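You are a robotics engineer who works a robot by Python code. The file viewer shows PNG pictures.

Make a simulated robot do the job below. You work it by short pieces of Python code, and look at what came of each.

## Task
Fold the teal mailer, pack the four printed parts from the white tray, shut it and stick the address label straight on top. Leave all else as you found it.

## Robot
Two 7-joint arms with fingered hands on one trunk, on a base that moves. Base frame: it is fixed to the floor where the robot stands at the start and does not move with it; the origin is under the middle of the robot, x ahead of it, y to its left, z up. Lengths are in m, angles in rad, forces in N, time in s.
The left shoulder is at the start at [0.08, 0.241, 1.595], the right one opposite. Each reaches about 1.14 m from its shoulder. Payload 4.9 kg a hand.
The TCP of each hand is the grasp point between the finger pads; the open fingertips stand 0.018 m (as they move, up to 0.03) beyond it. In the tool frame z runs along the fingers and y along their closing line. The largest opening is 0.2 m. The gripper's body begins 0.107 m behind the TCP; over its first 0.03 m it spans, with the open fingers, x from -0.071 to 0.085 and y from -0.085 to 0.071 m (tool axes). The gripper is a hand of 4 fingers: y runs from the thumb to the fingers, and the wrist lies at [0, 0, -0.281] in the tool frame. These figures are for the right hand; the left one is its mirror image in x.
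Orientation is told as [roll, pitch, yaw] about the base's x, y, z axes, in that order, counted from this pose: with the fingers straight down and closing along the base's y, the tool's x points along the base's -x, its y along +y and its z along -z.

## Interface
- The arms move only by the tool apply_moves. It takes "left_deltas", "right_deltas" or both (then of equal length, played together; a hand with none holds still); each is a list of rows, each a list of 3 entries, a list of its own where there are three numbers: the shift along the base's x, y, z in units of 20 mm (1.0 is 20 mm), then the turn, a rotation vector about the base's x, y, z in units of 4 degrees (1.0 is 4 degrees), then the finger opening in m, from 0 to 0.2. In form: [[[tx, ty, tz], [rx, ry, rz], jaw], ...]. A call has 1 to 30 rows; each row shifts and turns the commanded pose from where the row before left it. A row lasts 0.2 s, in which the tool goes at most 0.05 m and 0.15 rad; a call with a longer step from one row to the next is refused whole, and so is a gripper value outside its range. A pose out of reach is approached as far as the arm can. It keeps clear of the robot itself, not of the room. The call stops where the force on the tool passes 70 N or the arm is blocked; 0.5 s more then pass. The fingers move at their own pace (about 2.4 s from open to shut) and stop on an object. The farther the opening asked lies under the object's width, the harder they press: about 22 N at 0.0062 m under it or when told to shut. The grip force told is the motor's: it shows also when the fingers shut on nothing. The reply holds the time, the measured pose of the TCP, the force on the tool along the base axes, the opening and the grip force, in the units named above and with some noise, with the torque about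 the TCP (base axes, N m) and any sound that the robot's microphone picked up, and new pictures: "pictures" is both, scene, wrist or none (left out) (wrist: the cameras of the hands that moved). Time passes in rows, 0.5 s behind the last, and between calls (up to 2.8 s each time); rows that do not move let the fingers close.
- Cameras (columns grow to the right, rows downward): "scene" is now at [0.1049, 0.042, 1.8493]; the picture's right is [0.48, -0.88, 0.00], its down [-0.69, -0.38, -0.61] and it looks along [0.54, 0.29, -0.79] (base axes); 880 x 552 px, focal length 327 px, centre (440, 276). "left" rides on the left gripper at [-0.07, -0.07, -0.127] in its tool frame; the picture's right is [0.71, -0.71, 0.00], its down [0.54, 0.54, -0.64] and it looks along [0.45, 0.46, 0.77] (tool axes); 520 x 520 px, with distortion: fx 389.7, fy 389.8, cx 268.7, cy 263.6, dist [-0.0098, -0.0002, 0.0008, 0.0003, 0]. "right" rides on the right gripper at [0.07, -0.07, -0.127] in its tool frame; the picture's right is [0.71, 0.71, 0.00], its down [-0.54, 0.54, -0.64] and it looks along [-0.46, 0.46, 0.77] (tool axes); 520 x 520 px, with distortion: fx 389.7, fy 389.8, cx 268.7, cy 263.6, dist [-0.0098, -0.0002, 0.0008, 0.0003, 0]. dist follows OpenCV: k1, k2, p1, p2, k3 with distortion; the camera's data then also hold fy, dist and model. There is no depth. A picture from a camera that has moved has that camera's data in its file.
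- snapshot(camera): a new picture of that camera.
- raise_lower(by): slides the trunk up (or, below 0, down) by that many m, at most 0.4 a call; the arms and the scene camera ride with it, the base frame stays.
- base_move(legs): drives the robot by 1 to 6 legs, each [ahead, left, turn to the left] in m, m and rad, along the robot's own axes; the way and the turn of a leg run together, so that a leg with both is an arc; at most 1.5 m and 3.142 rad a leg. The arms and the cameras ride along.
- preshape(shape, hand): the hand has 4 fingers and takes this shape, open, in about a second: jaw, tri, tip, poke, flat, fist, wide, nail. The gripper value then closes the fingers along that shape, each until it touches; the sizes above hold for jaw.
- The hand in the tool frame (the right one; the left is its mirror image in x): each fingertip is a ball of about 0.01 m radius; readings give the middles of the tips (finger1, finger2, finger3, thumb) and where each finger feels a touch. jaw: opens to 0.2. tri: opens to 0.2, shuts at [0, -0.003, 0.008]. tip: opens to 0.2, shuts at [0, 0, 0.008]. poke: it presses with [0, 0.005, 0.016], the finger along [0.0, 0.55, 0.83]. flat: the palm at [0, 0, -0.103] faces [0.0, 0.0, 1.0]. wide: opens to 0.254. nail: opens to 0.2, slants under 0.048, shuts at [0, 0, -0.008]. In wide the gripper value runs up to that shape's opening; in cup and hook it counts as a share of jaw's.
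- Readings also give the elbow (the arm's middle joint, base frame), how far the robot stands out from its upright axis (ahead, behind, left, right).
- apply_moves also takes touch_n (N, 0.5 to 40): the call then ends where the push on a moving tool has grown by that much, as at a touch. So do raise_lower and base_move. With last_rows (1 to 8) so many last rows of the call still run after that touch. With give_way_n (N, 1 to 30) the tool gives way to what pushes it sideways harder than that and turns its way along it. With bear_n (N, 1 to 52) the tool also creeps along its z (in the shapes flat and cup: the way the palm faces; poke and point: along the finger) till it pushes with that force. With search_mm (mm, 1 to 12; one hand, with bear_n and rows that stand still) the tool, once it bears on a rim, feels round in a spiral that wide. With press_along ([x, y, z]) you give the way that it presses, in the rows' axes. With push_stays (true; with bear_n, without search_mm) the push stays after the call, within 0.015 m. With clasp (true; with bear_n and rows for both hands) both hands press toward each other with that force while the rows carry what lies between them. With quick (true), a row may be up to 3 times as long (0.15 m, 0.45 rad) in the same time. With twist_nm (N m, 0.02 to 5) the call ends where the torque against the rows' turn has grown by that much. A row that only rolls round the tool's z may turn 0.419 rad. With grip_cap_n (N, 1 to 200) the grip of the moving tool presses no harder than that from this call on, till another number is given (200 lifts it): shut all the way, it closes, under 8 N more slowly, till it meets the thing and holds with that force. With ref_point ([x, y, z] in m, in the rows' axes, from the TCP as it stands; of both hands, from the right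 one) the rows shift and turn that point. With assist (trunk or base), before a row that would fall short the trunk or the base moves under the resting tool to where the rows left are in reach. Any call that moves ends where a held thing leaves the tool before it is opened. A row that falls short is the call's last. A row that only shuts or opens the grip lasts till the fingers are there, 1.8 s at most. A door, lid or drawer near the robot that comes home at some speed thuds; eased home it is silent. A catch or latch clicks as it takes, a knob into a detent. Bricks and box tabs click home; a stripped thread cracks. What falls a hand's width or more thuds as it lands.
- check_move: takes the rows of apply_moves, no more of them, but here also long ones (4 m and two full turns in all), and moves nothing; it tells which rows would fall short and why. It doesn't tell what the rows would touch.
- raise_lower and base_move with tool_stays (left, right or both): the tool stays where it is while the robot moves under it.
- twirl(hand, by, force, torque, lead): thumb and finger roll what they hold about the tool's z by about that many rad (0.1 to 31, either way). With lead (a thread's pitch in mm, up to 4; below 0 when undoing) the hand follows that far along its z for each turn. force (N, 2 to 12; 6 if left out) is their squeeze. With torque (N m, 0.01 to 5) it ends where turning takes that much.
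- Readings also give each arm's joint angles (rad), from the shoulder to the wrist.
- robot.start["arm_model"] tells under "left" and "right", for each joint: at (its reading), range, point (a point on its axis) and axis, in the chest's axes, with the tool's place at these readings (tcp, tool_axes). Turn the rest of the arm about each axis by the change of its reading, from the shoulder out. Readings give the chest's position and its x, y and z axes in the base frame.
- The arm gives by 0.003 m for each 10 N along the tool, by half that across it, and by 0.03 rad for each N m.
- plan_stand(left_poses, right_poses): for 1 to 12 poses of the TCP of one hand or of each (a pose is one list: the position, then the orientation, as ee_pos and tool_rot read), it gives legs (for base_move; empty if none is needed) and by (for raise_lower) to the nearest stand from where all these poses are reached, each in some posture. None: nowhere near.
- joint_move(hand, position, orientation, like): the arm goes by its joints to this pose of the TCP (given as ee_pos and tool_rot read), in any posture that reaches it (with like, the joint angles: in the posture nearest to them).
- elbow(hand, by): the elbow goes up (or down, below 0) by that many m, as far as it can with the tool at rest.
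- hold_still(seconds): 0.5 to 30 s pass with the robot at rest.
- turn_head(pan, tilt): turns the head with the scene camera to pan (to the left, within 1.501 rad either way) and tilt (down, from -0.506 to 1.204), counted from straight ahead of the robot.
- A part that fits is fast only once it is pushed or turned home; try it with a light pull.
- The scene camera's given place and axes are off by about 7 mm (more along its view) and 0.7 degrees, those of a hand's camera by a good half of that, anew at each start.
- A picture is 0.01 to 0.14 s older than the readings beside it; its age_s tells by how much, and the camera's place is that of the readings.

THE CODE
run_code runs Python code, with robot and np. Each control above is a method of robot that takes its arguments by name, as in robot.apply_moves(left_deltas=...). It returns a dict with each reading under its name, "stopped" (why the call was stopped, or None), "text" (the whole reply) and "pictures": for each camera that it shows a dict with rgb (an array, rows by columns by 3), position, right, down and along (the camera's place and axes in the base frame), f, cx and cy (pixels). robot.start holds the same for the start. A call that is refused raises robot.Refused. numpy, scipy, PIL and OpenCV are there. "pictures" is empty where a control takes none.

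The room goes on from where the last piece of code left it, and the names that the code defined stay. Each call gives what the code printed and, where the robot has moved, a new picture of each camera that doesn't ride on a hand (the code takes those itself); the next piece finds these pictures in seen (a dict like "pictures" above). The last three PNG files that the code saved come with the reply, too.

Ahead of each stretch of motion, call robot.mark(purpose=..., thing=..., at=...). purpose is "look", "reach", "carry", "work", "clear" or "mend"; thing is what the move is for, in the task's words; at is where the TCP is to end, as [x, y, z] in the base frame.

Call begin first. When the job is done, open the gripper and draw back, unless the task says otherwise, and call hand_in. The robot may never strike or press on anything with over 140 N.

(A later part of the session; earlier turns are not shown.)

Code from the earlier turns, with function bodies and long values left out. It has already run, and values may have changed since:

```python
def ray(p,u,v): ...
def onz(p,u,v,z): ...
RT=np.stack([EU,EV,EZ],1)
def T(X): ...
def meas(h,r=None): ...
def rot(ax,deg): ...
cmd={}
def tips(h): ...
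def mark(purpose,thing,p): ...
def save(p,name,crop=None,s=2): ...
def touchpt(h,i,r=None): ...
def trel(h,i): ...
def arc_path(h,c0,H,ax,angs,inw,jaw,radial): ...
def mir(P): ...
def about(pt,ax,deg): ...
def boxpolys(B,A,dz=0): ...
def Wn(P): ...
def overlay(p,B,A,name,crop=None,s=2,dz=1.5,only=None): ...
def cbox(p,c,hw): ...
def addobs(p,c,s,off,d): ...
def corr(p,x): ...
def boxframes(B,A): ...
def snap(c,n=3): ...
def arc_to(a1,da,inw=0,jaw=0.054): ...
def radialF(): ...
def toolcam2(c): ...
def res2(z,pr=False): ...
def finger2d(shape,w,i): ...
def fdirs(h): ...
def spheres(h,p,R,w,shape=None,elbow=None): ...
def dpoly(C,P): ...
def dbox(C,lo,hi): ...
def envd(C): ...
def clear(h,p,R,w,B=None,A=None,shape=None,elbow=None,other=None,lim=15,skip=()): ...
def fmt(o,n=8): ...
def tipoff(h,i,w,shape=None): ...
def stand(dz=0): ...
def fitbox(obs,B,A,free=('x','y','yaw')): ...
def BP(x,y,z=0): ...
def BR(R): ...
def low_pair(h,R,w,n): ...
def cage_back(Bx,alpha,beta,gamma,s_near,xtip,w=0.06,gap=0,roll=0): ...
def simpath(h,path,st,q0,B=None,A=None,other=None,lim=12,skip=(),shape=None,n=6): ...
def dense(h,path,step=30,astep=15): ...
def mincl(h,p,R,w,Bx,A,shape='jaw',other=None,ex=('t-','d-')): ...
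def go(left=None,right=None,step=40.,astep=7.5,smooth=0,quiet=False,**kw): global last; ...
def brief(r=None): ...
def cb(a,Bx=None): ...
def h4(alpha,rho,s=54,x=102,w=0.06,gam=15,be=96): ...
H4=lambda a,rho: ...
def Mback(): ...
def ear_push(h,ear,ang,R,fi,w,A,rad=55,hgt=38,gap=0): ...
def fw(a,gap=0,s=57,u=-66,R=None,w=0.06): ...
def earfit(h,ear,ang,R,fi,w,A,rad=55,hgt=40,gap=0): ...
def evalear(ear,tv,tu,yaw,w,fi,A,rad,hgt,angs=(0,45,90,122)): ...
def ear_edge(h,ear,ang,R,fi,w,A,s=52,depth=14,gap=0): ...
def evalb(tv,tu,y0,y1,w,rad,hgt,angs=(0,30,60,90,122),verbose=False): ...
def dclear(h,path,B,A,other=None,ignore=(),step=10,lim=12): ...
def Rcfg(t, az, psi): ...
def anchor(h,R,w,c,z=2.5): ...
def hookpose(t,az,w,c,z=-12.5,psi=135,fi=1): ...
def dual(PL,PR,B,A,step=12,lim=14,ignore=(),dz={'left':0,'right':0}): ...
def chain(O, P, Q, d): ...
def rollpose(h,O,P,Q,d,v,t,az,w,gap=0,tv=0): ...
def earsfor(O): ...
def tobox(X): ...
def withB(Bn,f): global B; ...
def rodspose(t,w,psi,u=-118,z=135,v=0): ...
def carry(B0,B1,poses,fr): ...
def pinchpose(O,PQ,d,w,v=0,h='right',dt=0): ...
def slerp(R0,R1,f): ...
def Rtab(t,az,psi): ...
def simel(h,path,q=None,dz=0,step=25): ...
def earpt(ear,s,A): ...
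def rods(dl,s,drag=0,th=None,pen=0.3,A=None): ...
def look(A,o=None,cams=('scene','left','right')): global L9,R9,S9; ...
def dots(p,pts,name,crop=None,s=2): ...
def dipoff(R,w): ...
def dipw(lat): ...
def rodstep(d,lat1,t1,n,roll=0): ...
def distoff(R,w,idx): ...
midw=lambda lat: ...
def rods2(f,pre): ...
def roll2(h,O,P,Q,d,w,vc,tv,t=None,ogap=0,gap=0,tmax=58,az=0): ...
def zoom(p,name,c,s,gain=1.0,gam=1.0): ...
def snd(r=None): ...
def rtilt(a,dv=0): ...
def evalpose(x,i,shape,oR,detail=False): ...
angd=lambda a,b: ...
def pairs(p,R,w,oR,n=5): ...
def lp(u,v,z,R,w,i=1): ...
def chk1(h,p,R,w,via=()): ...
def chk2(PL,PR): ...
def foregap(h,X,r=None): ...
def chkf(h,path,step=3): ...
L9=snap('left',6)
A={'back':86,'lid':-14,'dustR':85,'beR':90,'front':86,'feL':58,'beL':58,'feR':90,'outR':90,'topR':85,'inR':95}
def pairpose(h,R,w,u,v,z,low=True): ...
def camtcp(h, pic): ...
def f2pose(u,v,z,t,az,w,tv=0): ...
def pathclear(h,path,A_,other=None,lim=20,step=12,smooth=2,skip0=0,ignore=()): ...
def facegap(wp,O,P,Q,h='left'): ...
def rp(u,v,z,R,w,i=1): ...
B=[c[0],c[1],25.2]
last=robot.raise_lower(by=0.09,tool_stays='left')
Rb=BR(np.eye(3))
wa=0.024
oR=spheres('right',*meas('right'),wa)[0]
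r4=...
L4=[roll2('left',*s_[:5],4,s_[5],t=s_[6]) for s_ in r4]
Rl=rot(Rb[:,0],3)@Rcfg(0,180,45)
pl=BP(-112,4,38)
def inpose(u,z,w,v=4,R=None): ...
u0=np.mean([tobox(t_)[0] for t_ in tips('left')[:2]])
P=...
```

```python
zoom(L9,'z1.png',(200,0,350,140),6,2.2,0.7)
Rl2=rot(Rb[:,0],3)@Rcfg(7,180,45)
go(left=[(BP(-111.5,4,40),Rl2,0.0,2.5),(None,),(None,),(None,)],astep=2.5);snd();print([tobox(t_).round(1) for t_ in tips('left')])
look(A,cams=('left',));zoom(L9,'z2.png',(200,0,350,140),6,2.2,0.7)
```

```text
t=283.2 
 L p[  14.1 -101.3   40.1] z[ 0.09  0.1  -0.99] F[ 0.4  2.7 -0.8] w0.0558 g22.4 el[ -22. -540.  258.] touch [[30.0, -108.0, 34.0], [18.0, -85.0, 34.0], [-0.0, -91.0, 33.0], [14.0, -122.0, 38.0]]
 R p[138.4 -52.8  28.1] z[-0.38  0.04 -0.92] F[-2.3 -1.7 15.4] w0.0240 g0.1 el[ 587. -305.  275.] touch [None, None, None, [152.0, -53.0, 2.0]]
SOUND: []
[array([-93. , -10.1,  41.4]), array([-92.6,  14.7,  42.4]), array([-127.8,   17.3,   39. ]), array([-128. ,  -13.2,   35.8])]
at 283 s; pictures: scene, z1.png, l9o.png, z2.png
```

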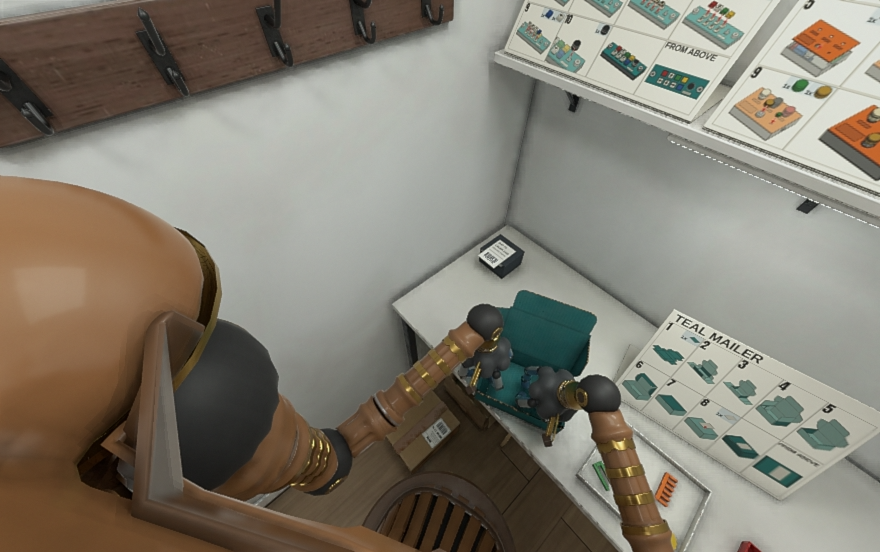

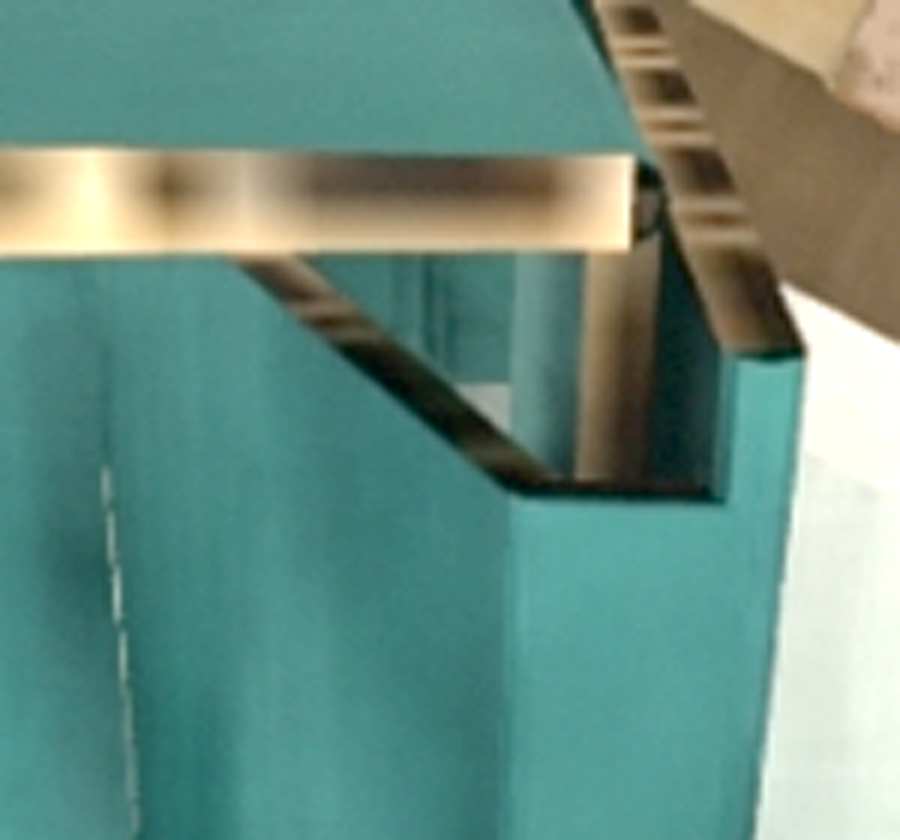

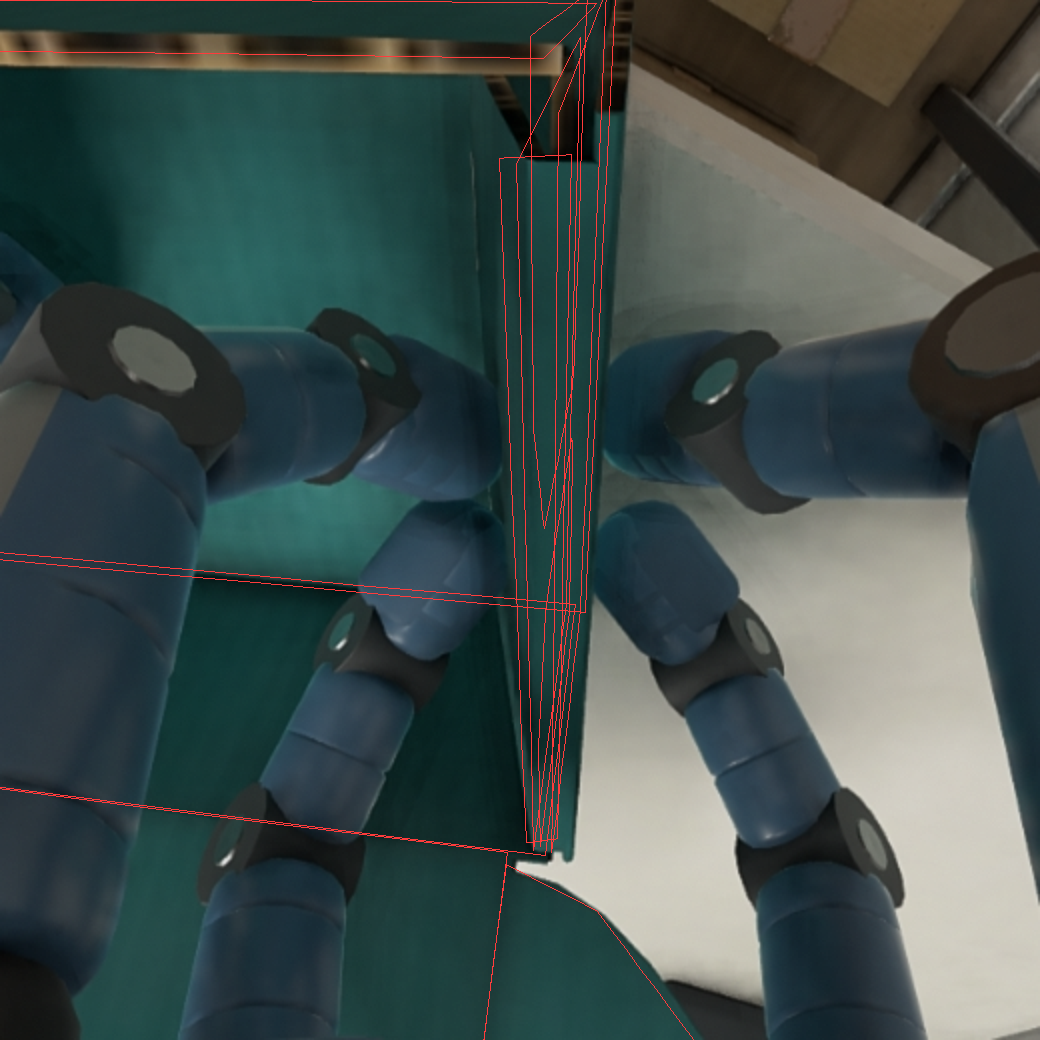

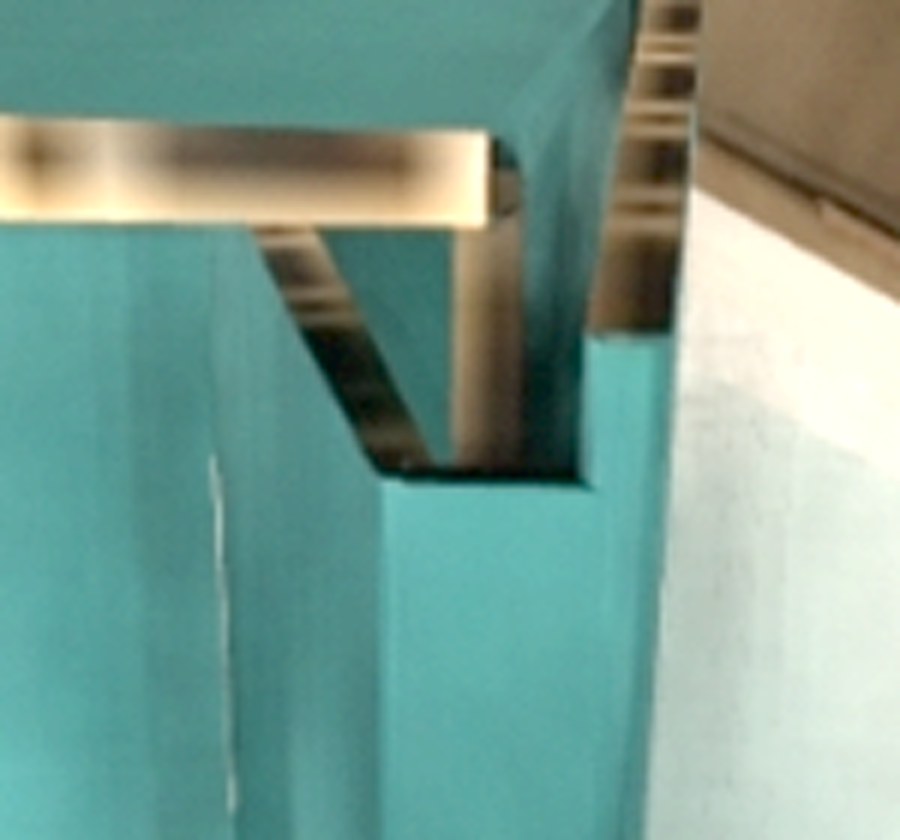

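```python
X=onz(L9,(200+215/6,460/6),0.003) if False else None
Rl3=rot(Rb[:,0],3)@Rcfg(19,180,45)
go(left=[(BP(-113.5,4,42),Rl3,0.0,2.5),(None,),(None,),(None,)],astep=2.5);snd();print([tobox(t_).round(1) for t_ in tips('left')],np.array(last['left_moment'])@RT@Rb)
look(A,cams=('left',));zoom(L9,'z2.png',(180,0,350,160),6,2.2,0.7)
```

```text
t=285.1 
 L p[  12.7 -102.6   40.7] z[ 0.26  0.18 -0.95] F[ 2.1  2.7 -1.6] w0.0558 g22.1 el[ -40. -567.  264.] touch [[26.0, -110.0, 44.0], [16.0, -89.0, 45.0], [-0.0, -94.0, 27.0], [13.0, -121.0, 34.0]]
 R p[136.2 -52.5  29. ] z[-0.38  0.04 -0.92] F[-3.  -0.8 14.3] w0.0240 g0.0 el[ 586. -307.  277.] touch [None, None, None, [149.0, -52.0, 3.0]]
SOUND: []
[array([-96. ,  -8.8,  45.7]), array([-95.8,  13.3,  47. ]), array([-130.1,   16.6,   35.8]), array([-128.6,  -14.2,   33.8])] [0.0279 0.2145 0.08  ]
at 285 s; pictures: scene, l9o.png, z2.png
```

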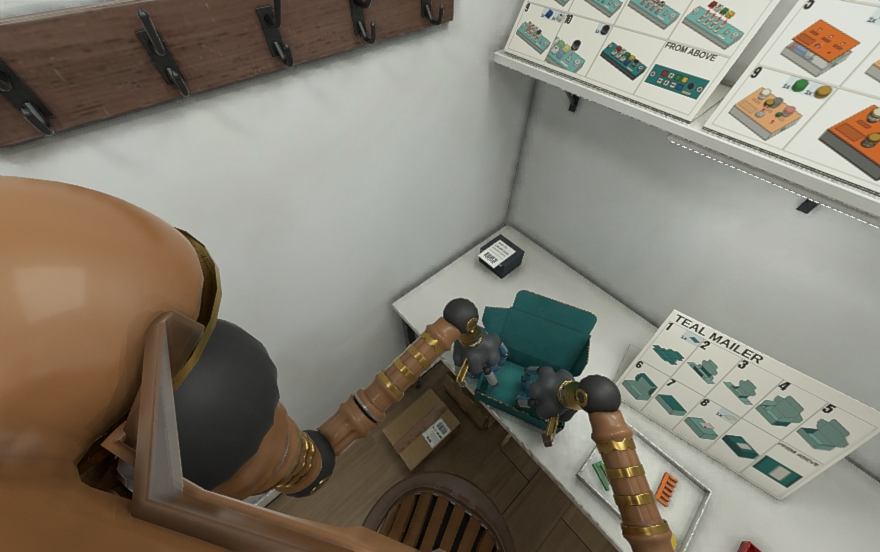

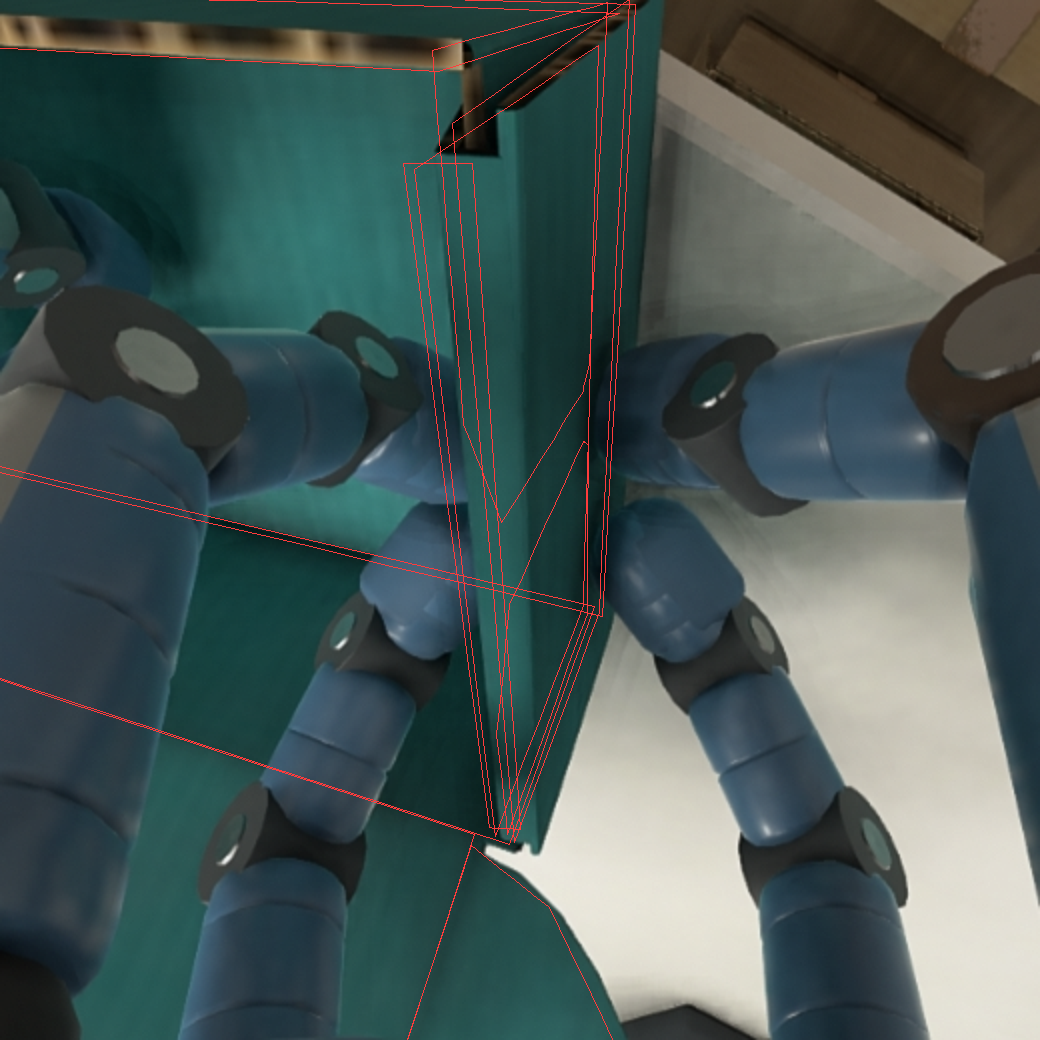

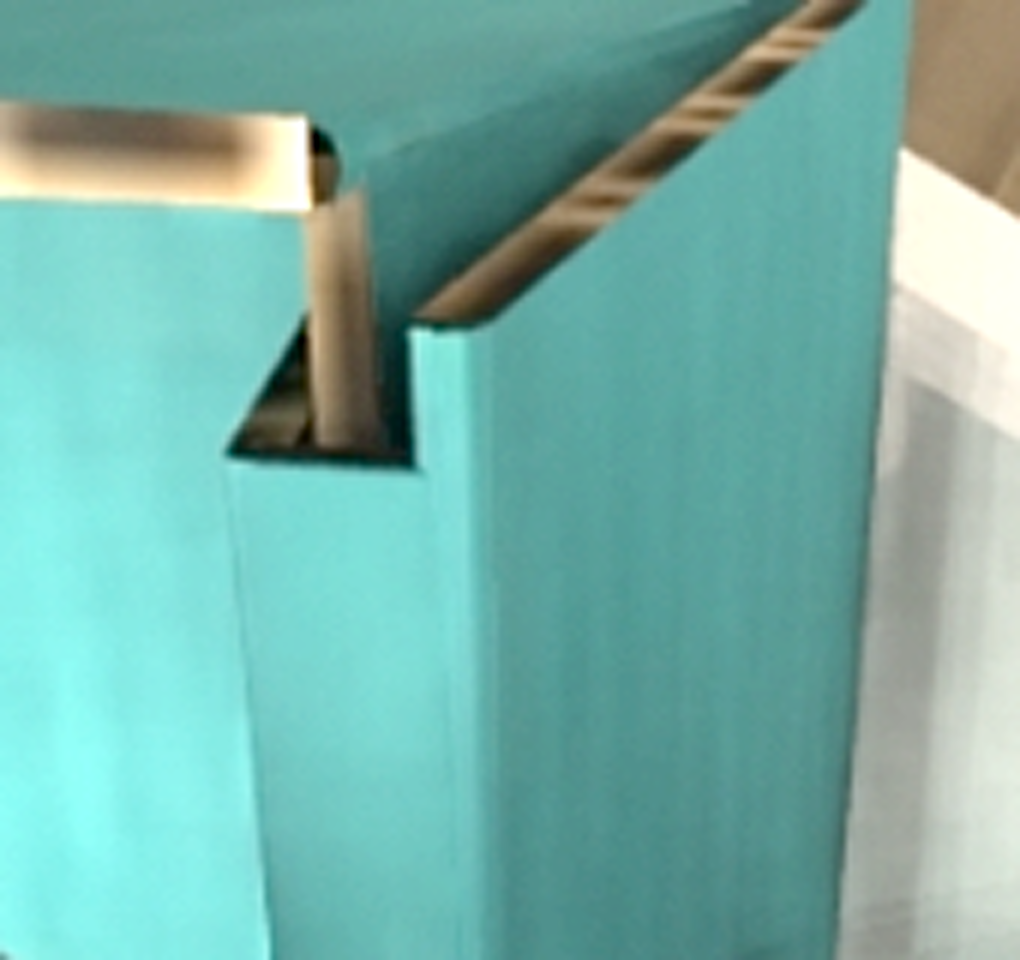

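```python
def onplane(pic,px,axis,val):
    o,d=ray(pic,*px);
    o=np.array(o);d=np.array(d)
    if np.abs(o).max()<5: o=o*1000
    ob=tobox(o);db=Rb.T@d;return ob+db*(val-ob[axis])/db[axis]
z=lambda x,y:(180+x/6-0.42,y/6-0.42)
for nm_,px,ax_,val in (('in top',z(228,457),1,-68.5),('in low',z(305,318),1,-68.5),('strip outer',z(415,470),1,-68.5),('out top inner',z(413,322),1,-76),('out top outer',z(490,322),1,-76),('out low',z(865,0),1,-76),('front top corner',z(307,210),2,72),('out bottom',z(905,150),2,1),('out bottom2',z(838,950),2,1)):
    print(nm_,onplane(L9,px,ax_,val).round(1))
```

```text
in top [844.5 -68.5 271.5]
in low [814.2 -68.5 220.8]
strip outer [914.3 -68.5  61.6]
out top inner [854.4 -76.   78.8]
out top outer [881.9 -76.  -28.6]
out low [ 864.   -76.  -722.6]
front top corner [ 833.  -127.6   72. ]
out bottom [759.3  74.3   1. ]
out bottom2 [1074.8  160.4    1. ]
at 285 s; pictures: none, as the robot has not moved
```

```python
def onplane(pic,px,axis,val):
    o,d=ray(pic,*px);ob=tobox(T(o)*1000);db=BR(np.eye(3)).T@(d@RT);return ob+db*(val-ob[axis])/db[axis]
for nm_,px,ax_,val in (('in top',z(228,457),2,75),('in top',z(228,457),1,-68.5),('in low',z(305,318),1,-68.5),('strip outer',z(415,470),2,75),('out top inner',z(413,322),2,73.5),('out top outer',z(490,322),2,73.5),('out low',z(865,0),1,-76),('front top corner',z(307,210),2,72),('out bottom',z(905,150),2,1),('out bottom2',z(838,950),2,1)):
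    print(nm_,onplane(L9,px,ax_,val).round(1))
R9=snap('right',3);save(R9,'r9.png',None,2)
S9=snap('scene',8);zoom(S9,'z1.png',(460,345,540,425),12,1.6,0.8)
```

```text
in top [-112.8  -72.5   75. ]
in top [-106.8  -68.5   62.8]
in low [-102.1  -68.5   44.1]
strip outer [-119.3  -72.6   75. ]
out top inner [-118.9  -76.4   73.5]
out top outer [-121.4  -76.6   73.5]
out low [-119.1  -76.    10.8]
front top corner [-114.9  -79.    72. ]
out bottom [-119.8  -67.6    1. ]
out bottom2 [-119.2  -19.5    1. ]
at 285 s; pictures: r9.png, z1.png
```

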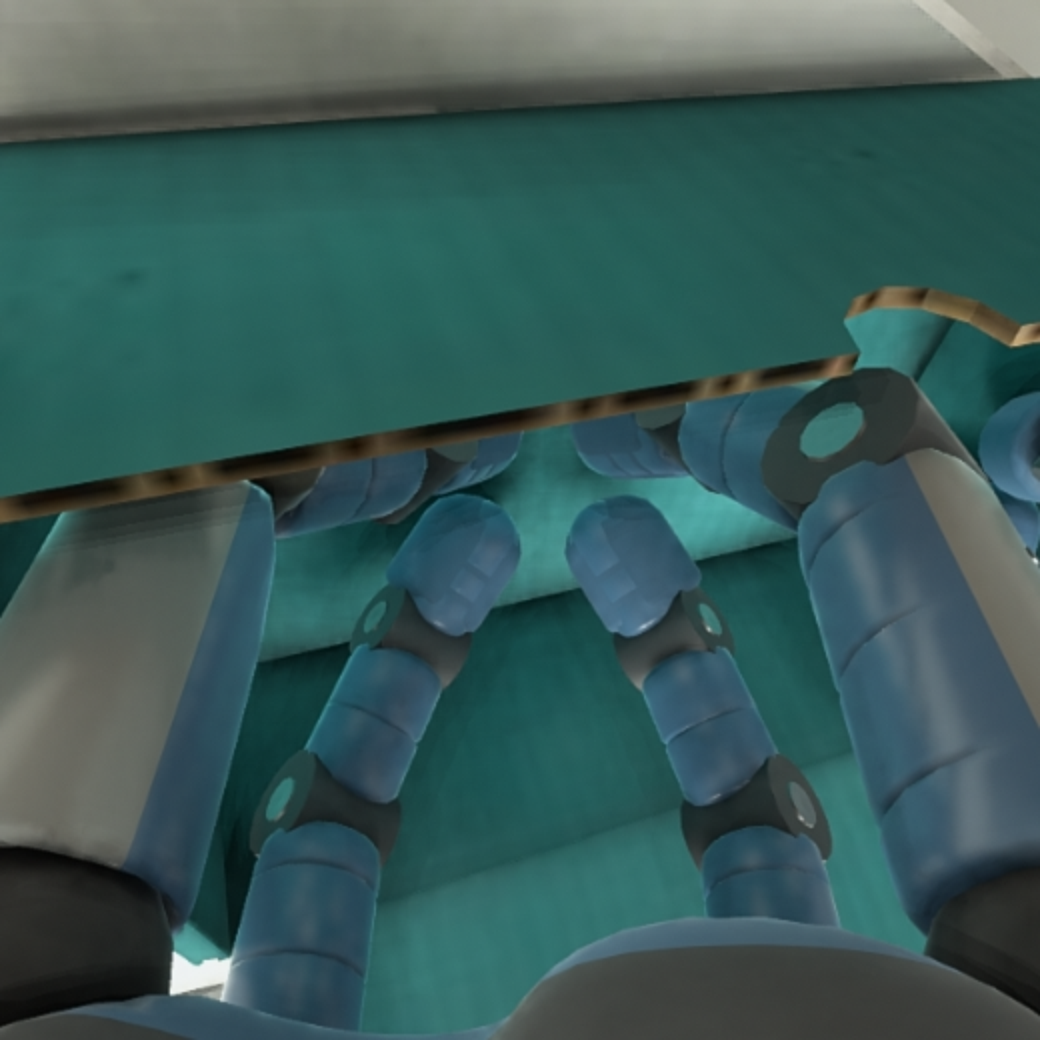

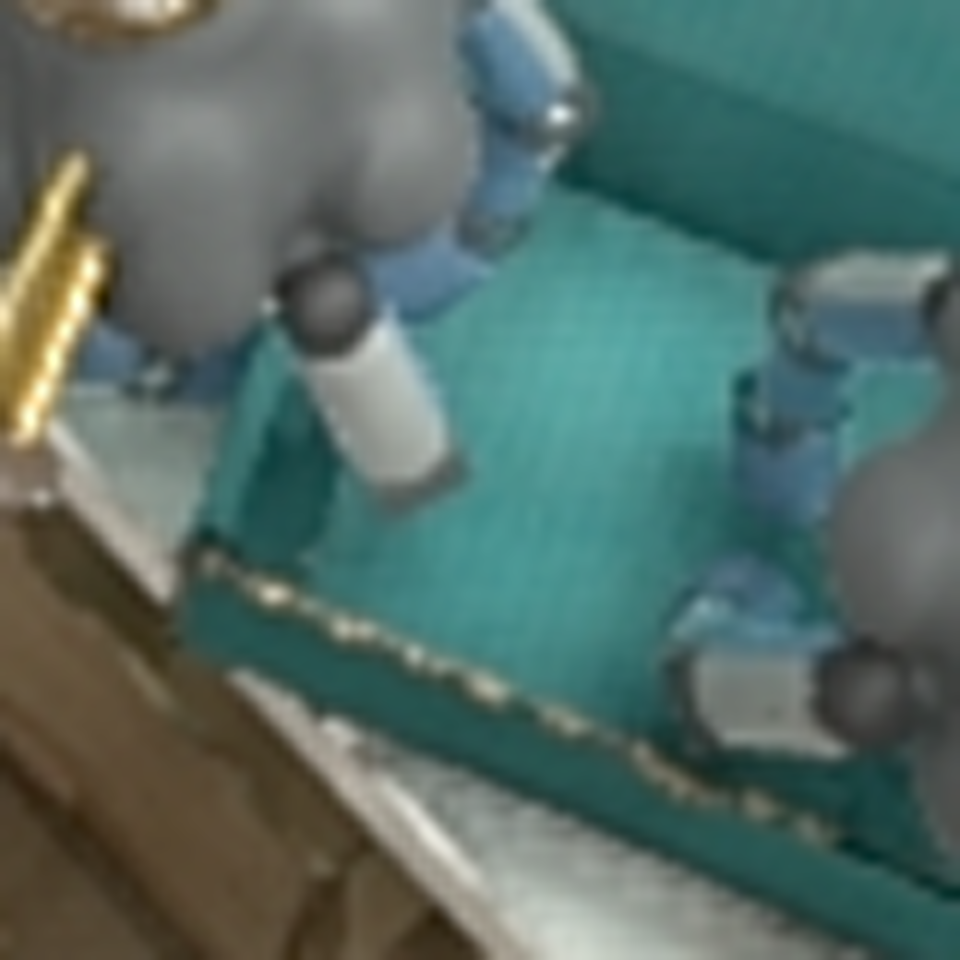

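```python
c=BP(-2.6,0,0);B=[c[0],c[1],25.2]
mark('work','teal mailer: hold its floor down',meas('right')[0])
go(right=[(None,)]*3,bear_n=27,press_along=[0,0,-1],push_stays=True);cmd['right'][2]=wa
wl=0.078;Rl=rot(Rb[:,0],1.5)@Rcfg(3,180,45)
P=[inpose(-88,36,wl,R=slerp(cmd['left'][1],Rl,0.4))+(8,),inpose(-81,16.5,wl,R=Rl)+(8,)]
print([tobox(w_[0]).round(1) for w_ in P],tobox(cmd['left'][0]))
oR=spheres('right',*meas('right'),wa)[0];print(fmt(clear('left',*P[1][:3],B,A,None,None,oR,lim=25,skip=('inL',)),10))
mark('mend','teal mailer: foot of the left inner wall',P[1][0])
go(left=P,astep=4);snd();print([tobox(t_).round(1) for t_ in tips('left')])
look(A,cams=('left',));zoom(L9,'z2.png',(180,0,350,160),6,2.2,0.7)
```

```text
t=286.2 
 L p[  12.7 -102.8   40.8] z[ 0.26  0.18 -0.95] F[ 1.   3.1 -1.8] w0.0553 g21.7 el[ -40. -567.  264.] touch [[26.0, -111.0, 44.0], [15.0, -89.0, 45.0], [-0.0, -92.0, 27.0], [14.0, -121.0, 35.0]]
 R p[140.7 -53.3  25.4] z[-0.38  0.04 -0.92] F[ 1.3 -3.7 21.2] w0.0243 g0.0 el[ 587. -304.  276.] touch [None, None, None, [152.0, -52.0, 3.0]]
[array([-123.6,    4. ,   36.6]), array([-116.,    4.,   23.])] [-110.9    4.    42. ]
f4t-table:1 f1t-base:2 f3t-table:3 f2t-base:4 f1t-table:5 f2t-table:6 f2p-lid:8 f2p-back:8 f2m-back:9 f4d-table:10
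t=287.7 
 L p[   6.9 -106.5   23.9] z[ 0.03  0.04 -1.  ] F[ 0.6  1.  -0.3] w0.0813 g0.0 el[ -12. -534.  259.] touch [None, [18.0, -61.0, 15.0], None, None]
 R p[140.4 -53.1  25.7] z[-0.38  0.04 -0.92] F[ 2.1 -4.3 27.1] w0.0244 g0.2 el[ 582. -307.  271.] touch [None, None, None, [153.0, -52.0, 3.0]]
SOUND: []
[array([-76.3, -43.5,  14.8]), array([-79.6,  39.1,  17.9]), array([-149.6,   36. ,   15.1]), array([-149.7,  -30.9,   13.7])]
at 288 s; pictures: scene, l9o.png, z2.png
```

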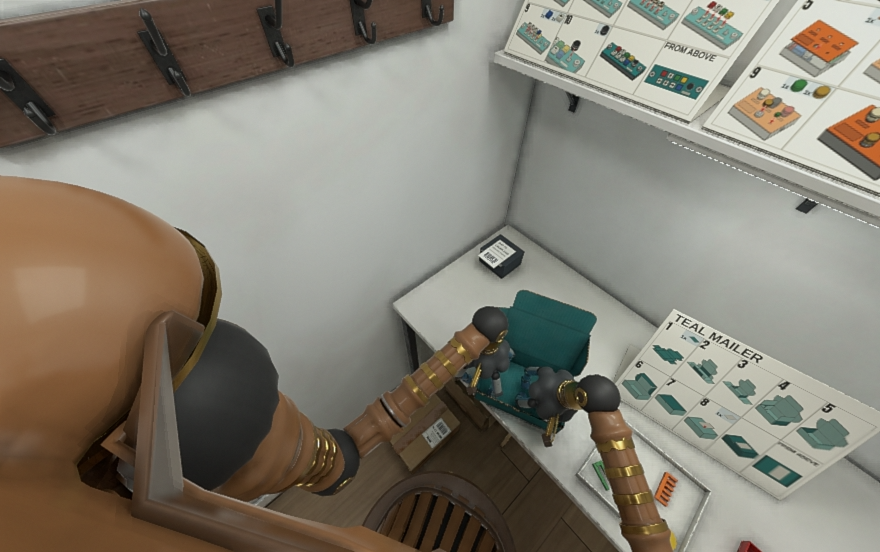

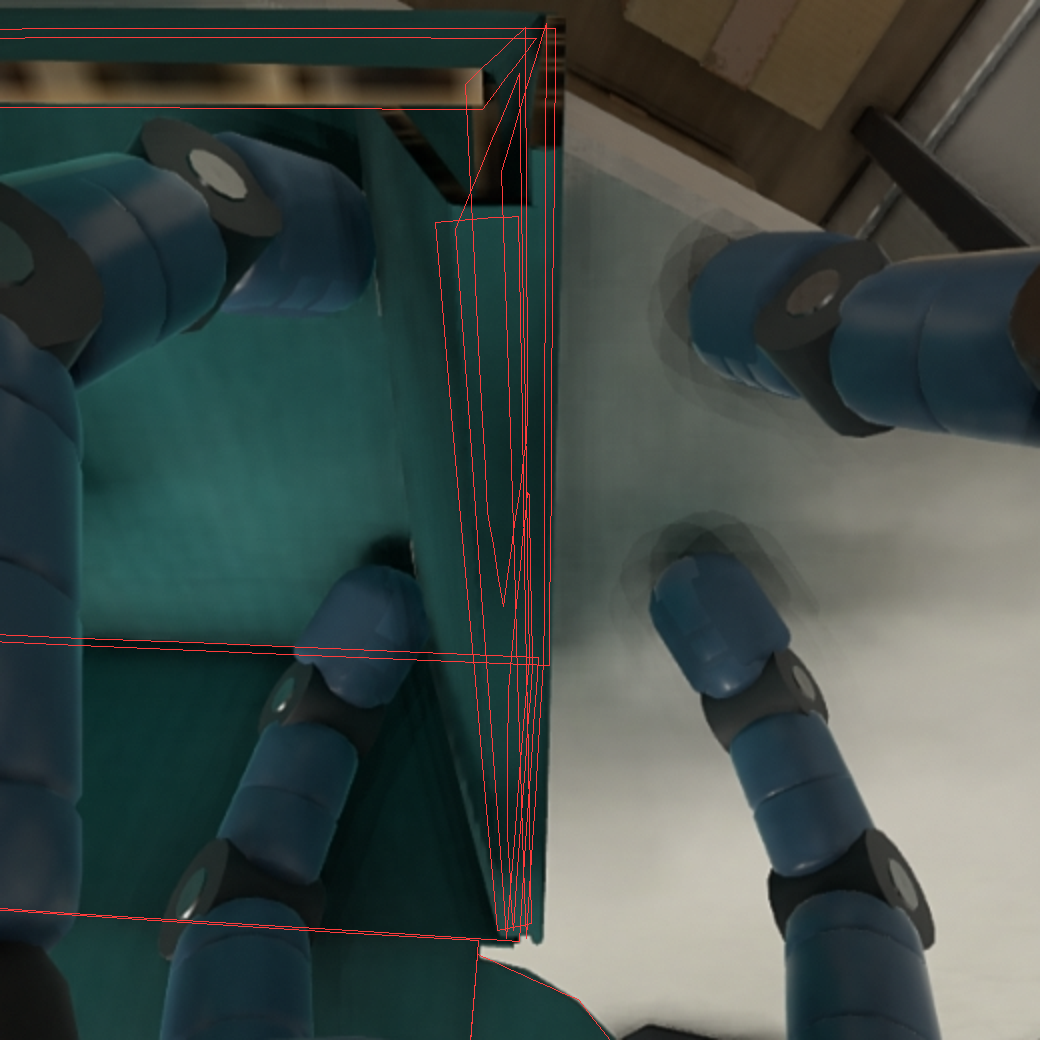

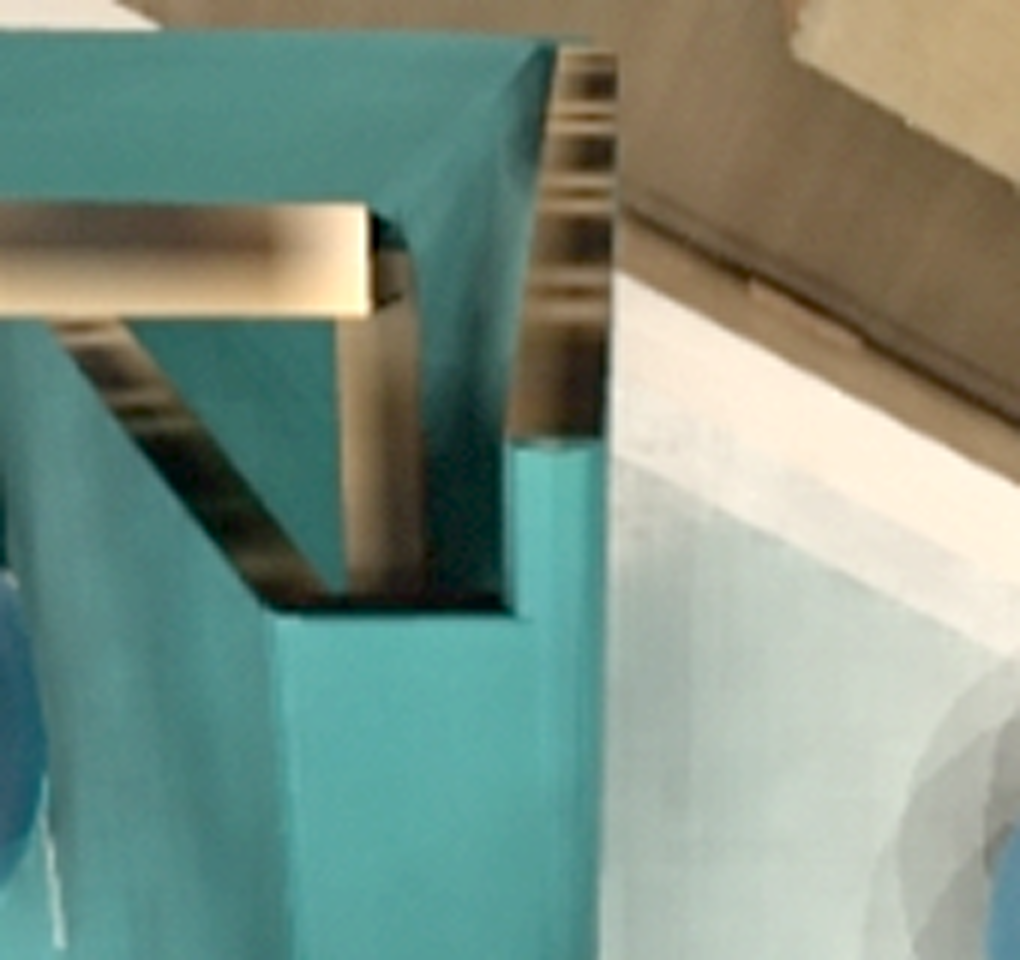

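```python
P=[inpose(-107,23,wl,R=Rl)+(4.5,),(None,),(None,)]
mark('work','teal mailer: press the left inner wall out against the ears',P[0][0])
go(left=P);snd();print([tobox(t_).round(1) for t_ in tips('left')])
look(A,cams=('left',));zoom(L9,'z2.png',(150,0,320,160),6,2.2,0.7)
```

```text
t=289.8 
 L p[ -10.9 -114.4   29.7] z[ 0.04  0.05 -1.  ] F[ 9.4  4.  -3.9] w0.0781 g0.0 el[ -24. -541.  258.] touch [[29.0, -133.0, 22.0], [-0.0, -71.0, 24.0], None, None]
 R p[138.7 -52.2  26.2] z[-0.38  0.04 -0.92] F[-0.2 -4.8 27.4] w0.0243 g0.0 el[ 583. -305.  276.] touch [None, None, None, [150.0, -51.0, 3.0]]
  ! left off cmd by [6.  1.2 0.2] deg 0.7
SOUND: []
[array([-100.6,  -31.6,   22.8]), array([-100.4,   37.3,   23.7]), array([-168.8,   36.8,   20.8]), array([-170.3,  -31.8,   18.9])]
at 290 s; pictures: scene, l9o.png, z2.png
```

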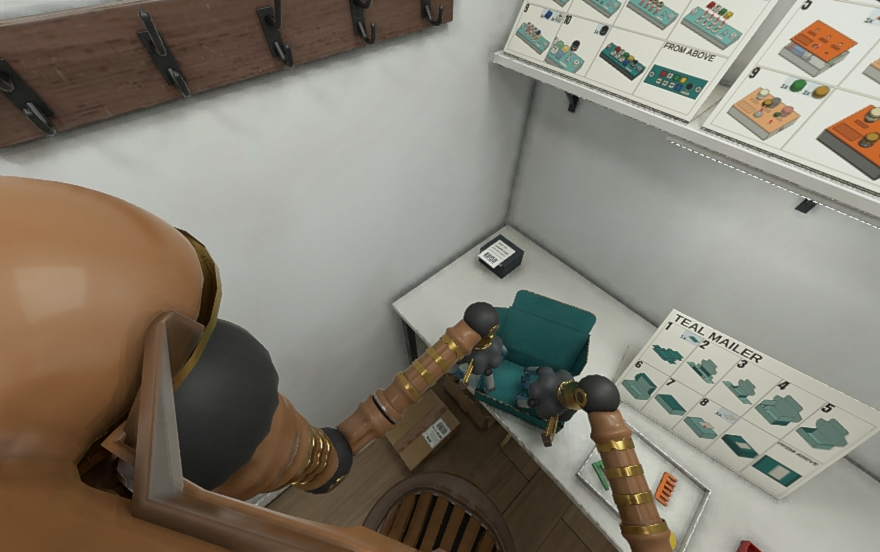

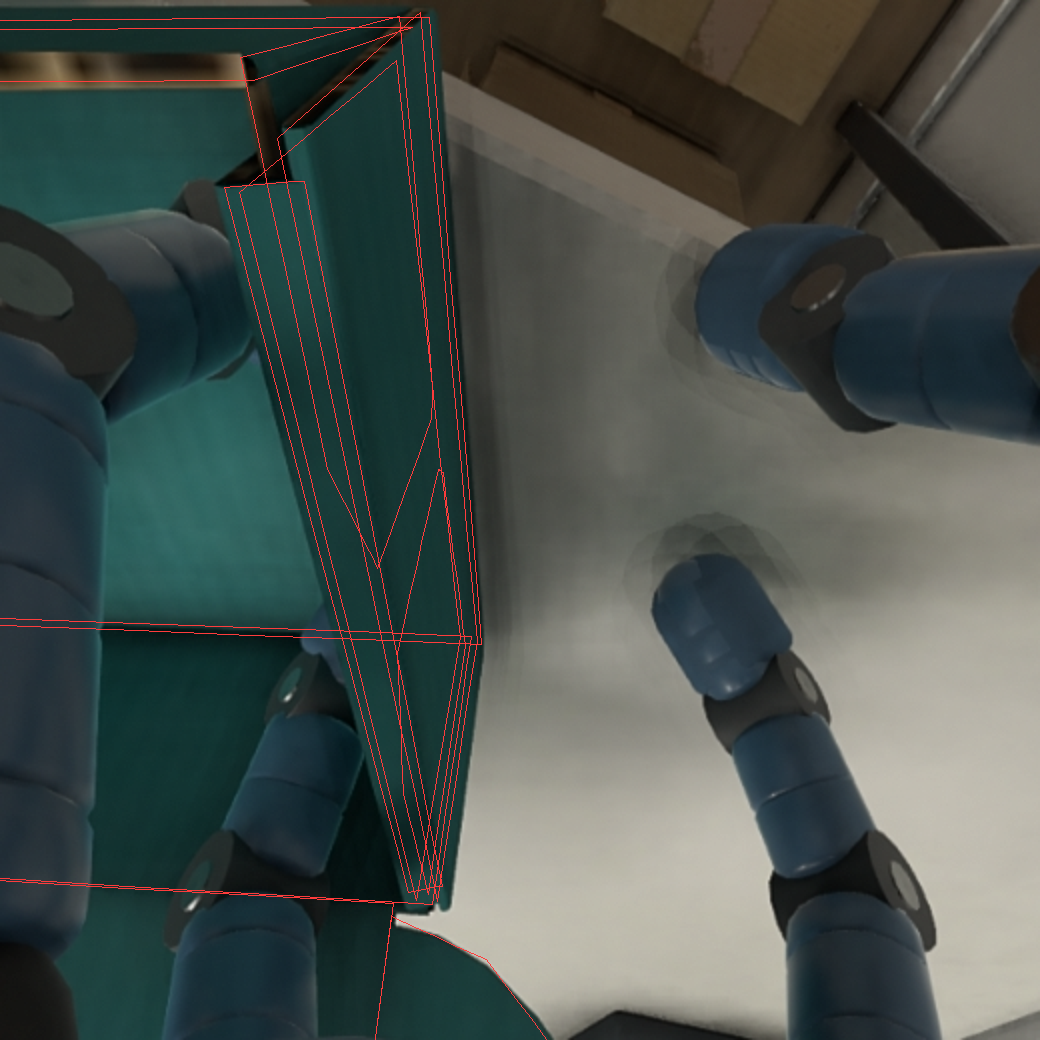

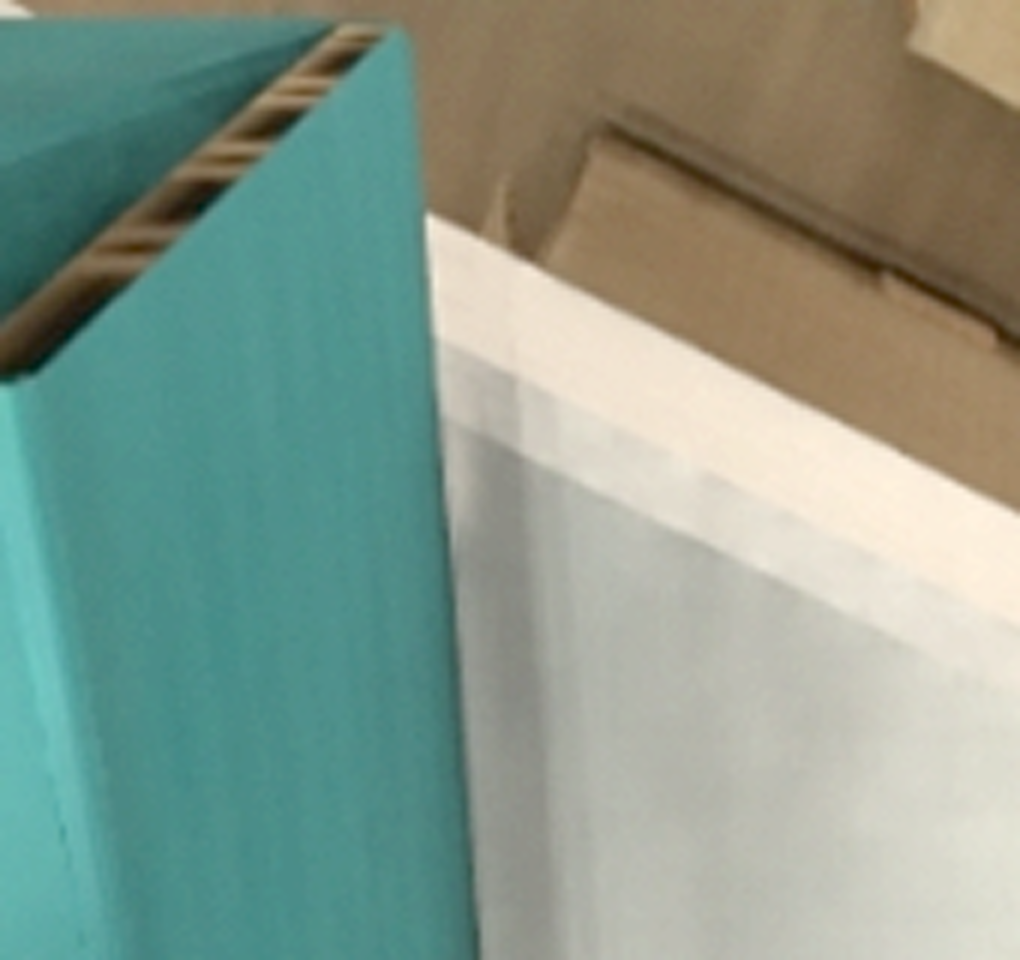

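```python
R9=snap('right',6);zoom(R9,'z2.png',(400,110,520,290),6,1.8,0.8)
S9=snap('scene',8);zoom(S9,'z1.png',(460,345,540,425),12,1.6,0.8)
L9=snap('left',6);zoom(L9,'z3.png',(90,0,230,130),7,2.4,0.7)
print([tobox(touchpt('left',i)).round(1) for i in (0,1)])
```

```text
[array([-108.4,  -31.4,   22.1]), array([-108.2,   37.1,   23.8])]
at 290 s; pictures: z2.png, z1.png, z3.png
```

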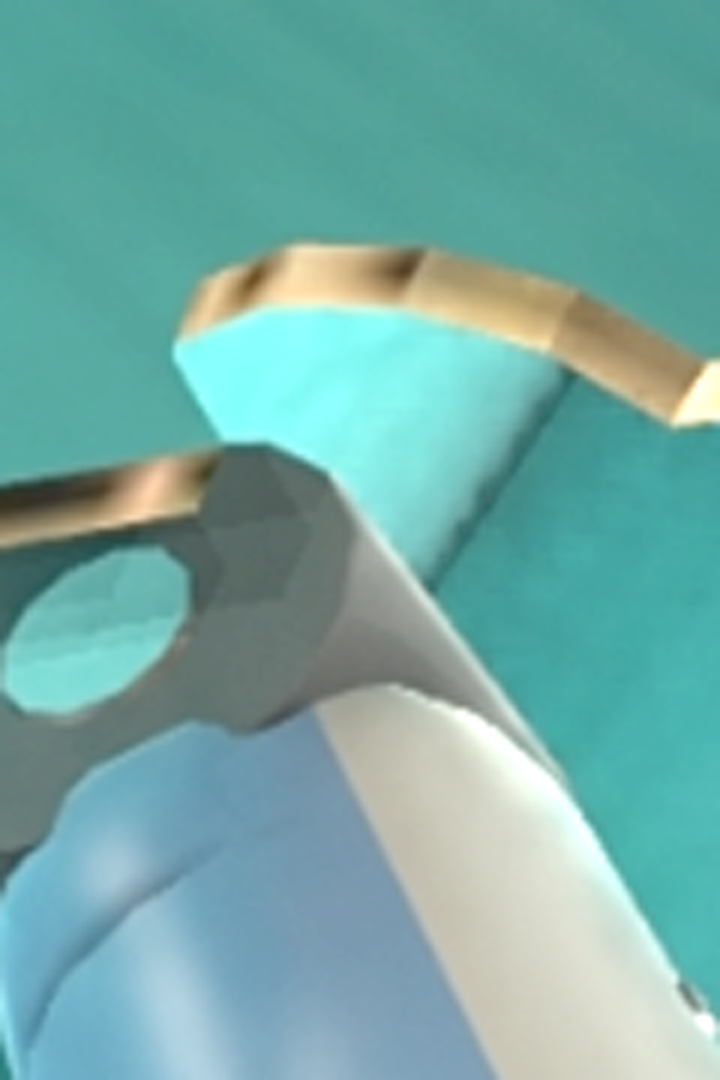

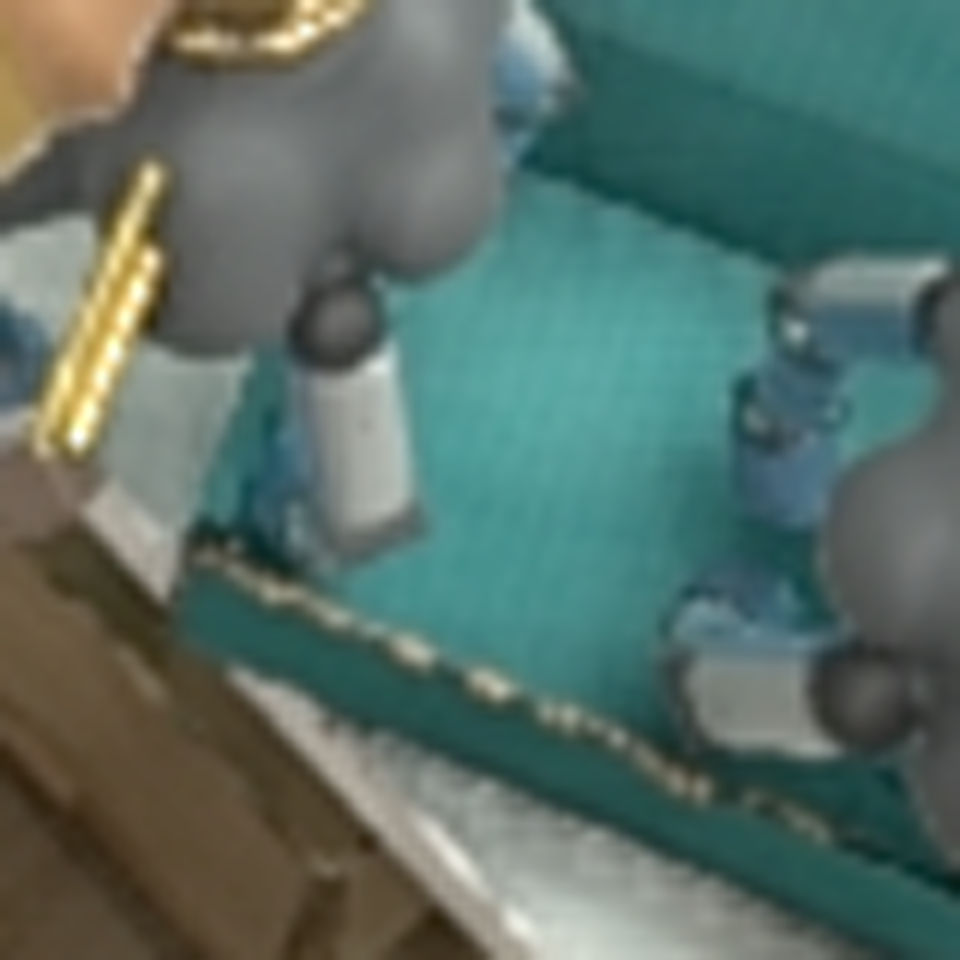

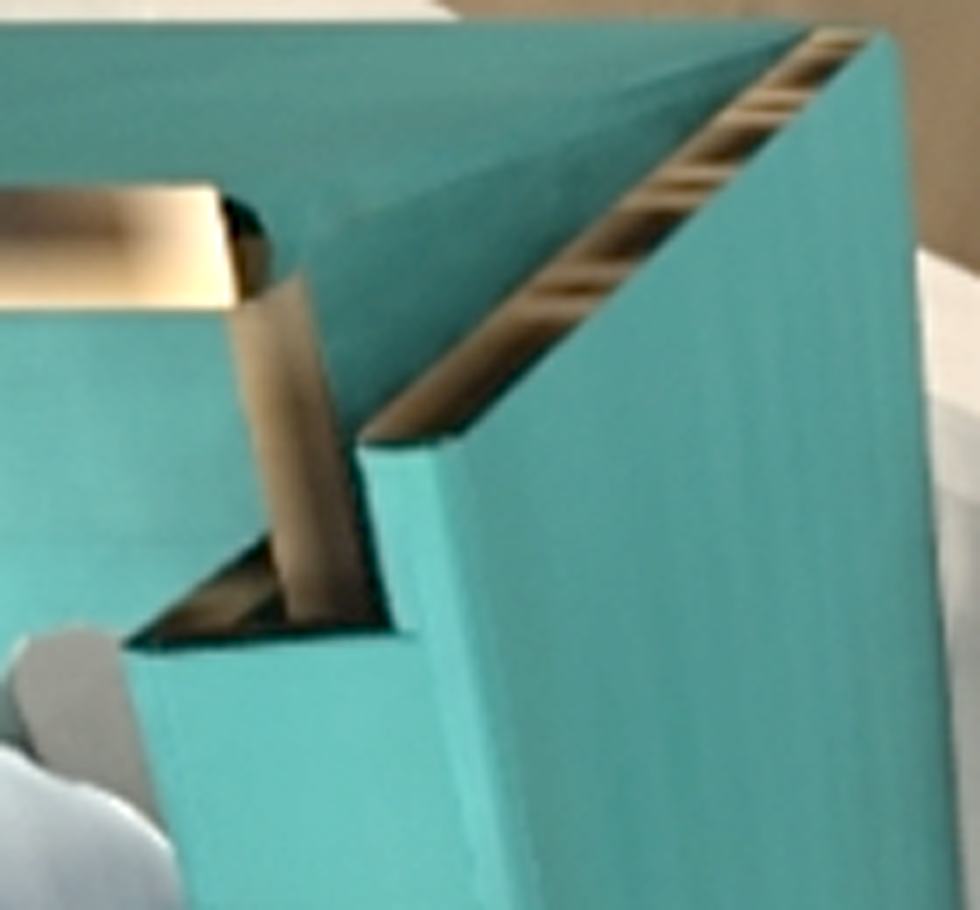

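```python
c=BP(-0.8,0,0);B=[c[0],c[1],25.2]
Rl=rot(Rb[:,0],2)@Rcfg(0,180,45)
P=[inpose(-103.5,25,0.064,v=5,R=Rl)+(10,),inpose(-102.5,27,0.050,v=6,R=Rl)+(10,),inpose(-102,29,0.036,v=7,R=Rl)+(10,),inpose(-101.5,30,0.022,v=7,R=Rl)+(10,),(BP(-112.7,7,37),Rl,0.0,10),(None,),(None,)]
mark('work','teal mailer: pinch the left wall',P[4][0])
go(left=P);snd();print([tobox(t_).round(1) for t_ in tips('left')],last['left_fingertips'])
look(A,cams=('left',));zoom(L9,'z2.png',(200,0,370,160),6,2.2,0.7)
```

```text
NOTE {'heard': 'click, click'}
t=292.5 
 L p[   5.1 -103.1   35.7] z[-0.02  0.03 -1.  ] F[-1.3 -0.3 -0.1] w0.0302 g19.8 el[  -5. -524.  257.] touch [[21.0, -115.0, 34.0], [6.0, -83.0, 35.0], [0.0, -100.0, 31.0], None]
 R p[137.9 -52.3  28.3] z[-0.38  0.04 -0.92] F[-1.3 -2.5 26.2] w0.0246 g0.1 el[ 583. -305.  276.] touch [None, None, None, [150.0, -52.0, 4.0]]
  ! left off cmd by [-2.5 -2.3 -1.3] deg 0.5
SOUND: ['heard: click, click']
[array([-98.9, -11.9,  32.8]), array([-99.3,  23.3,  35.1]), array([-124.3,   13.8,   31.8]), array([-124.6,   -2.1,   31.7])] [[-0.0248, -0.0005, 0.0021], [0.0005, 0.024, 0.0011], [0.0113, -0.0005, 0.0042], [0.0002, -0.0119, 0.0037]]
at 293 s; pictures: scene, l9o.png, z2.png
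```

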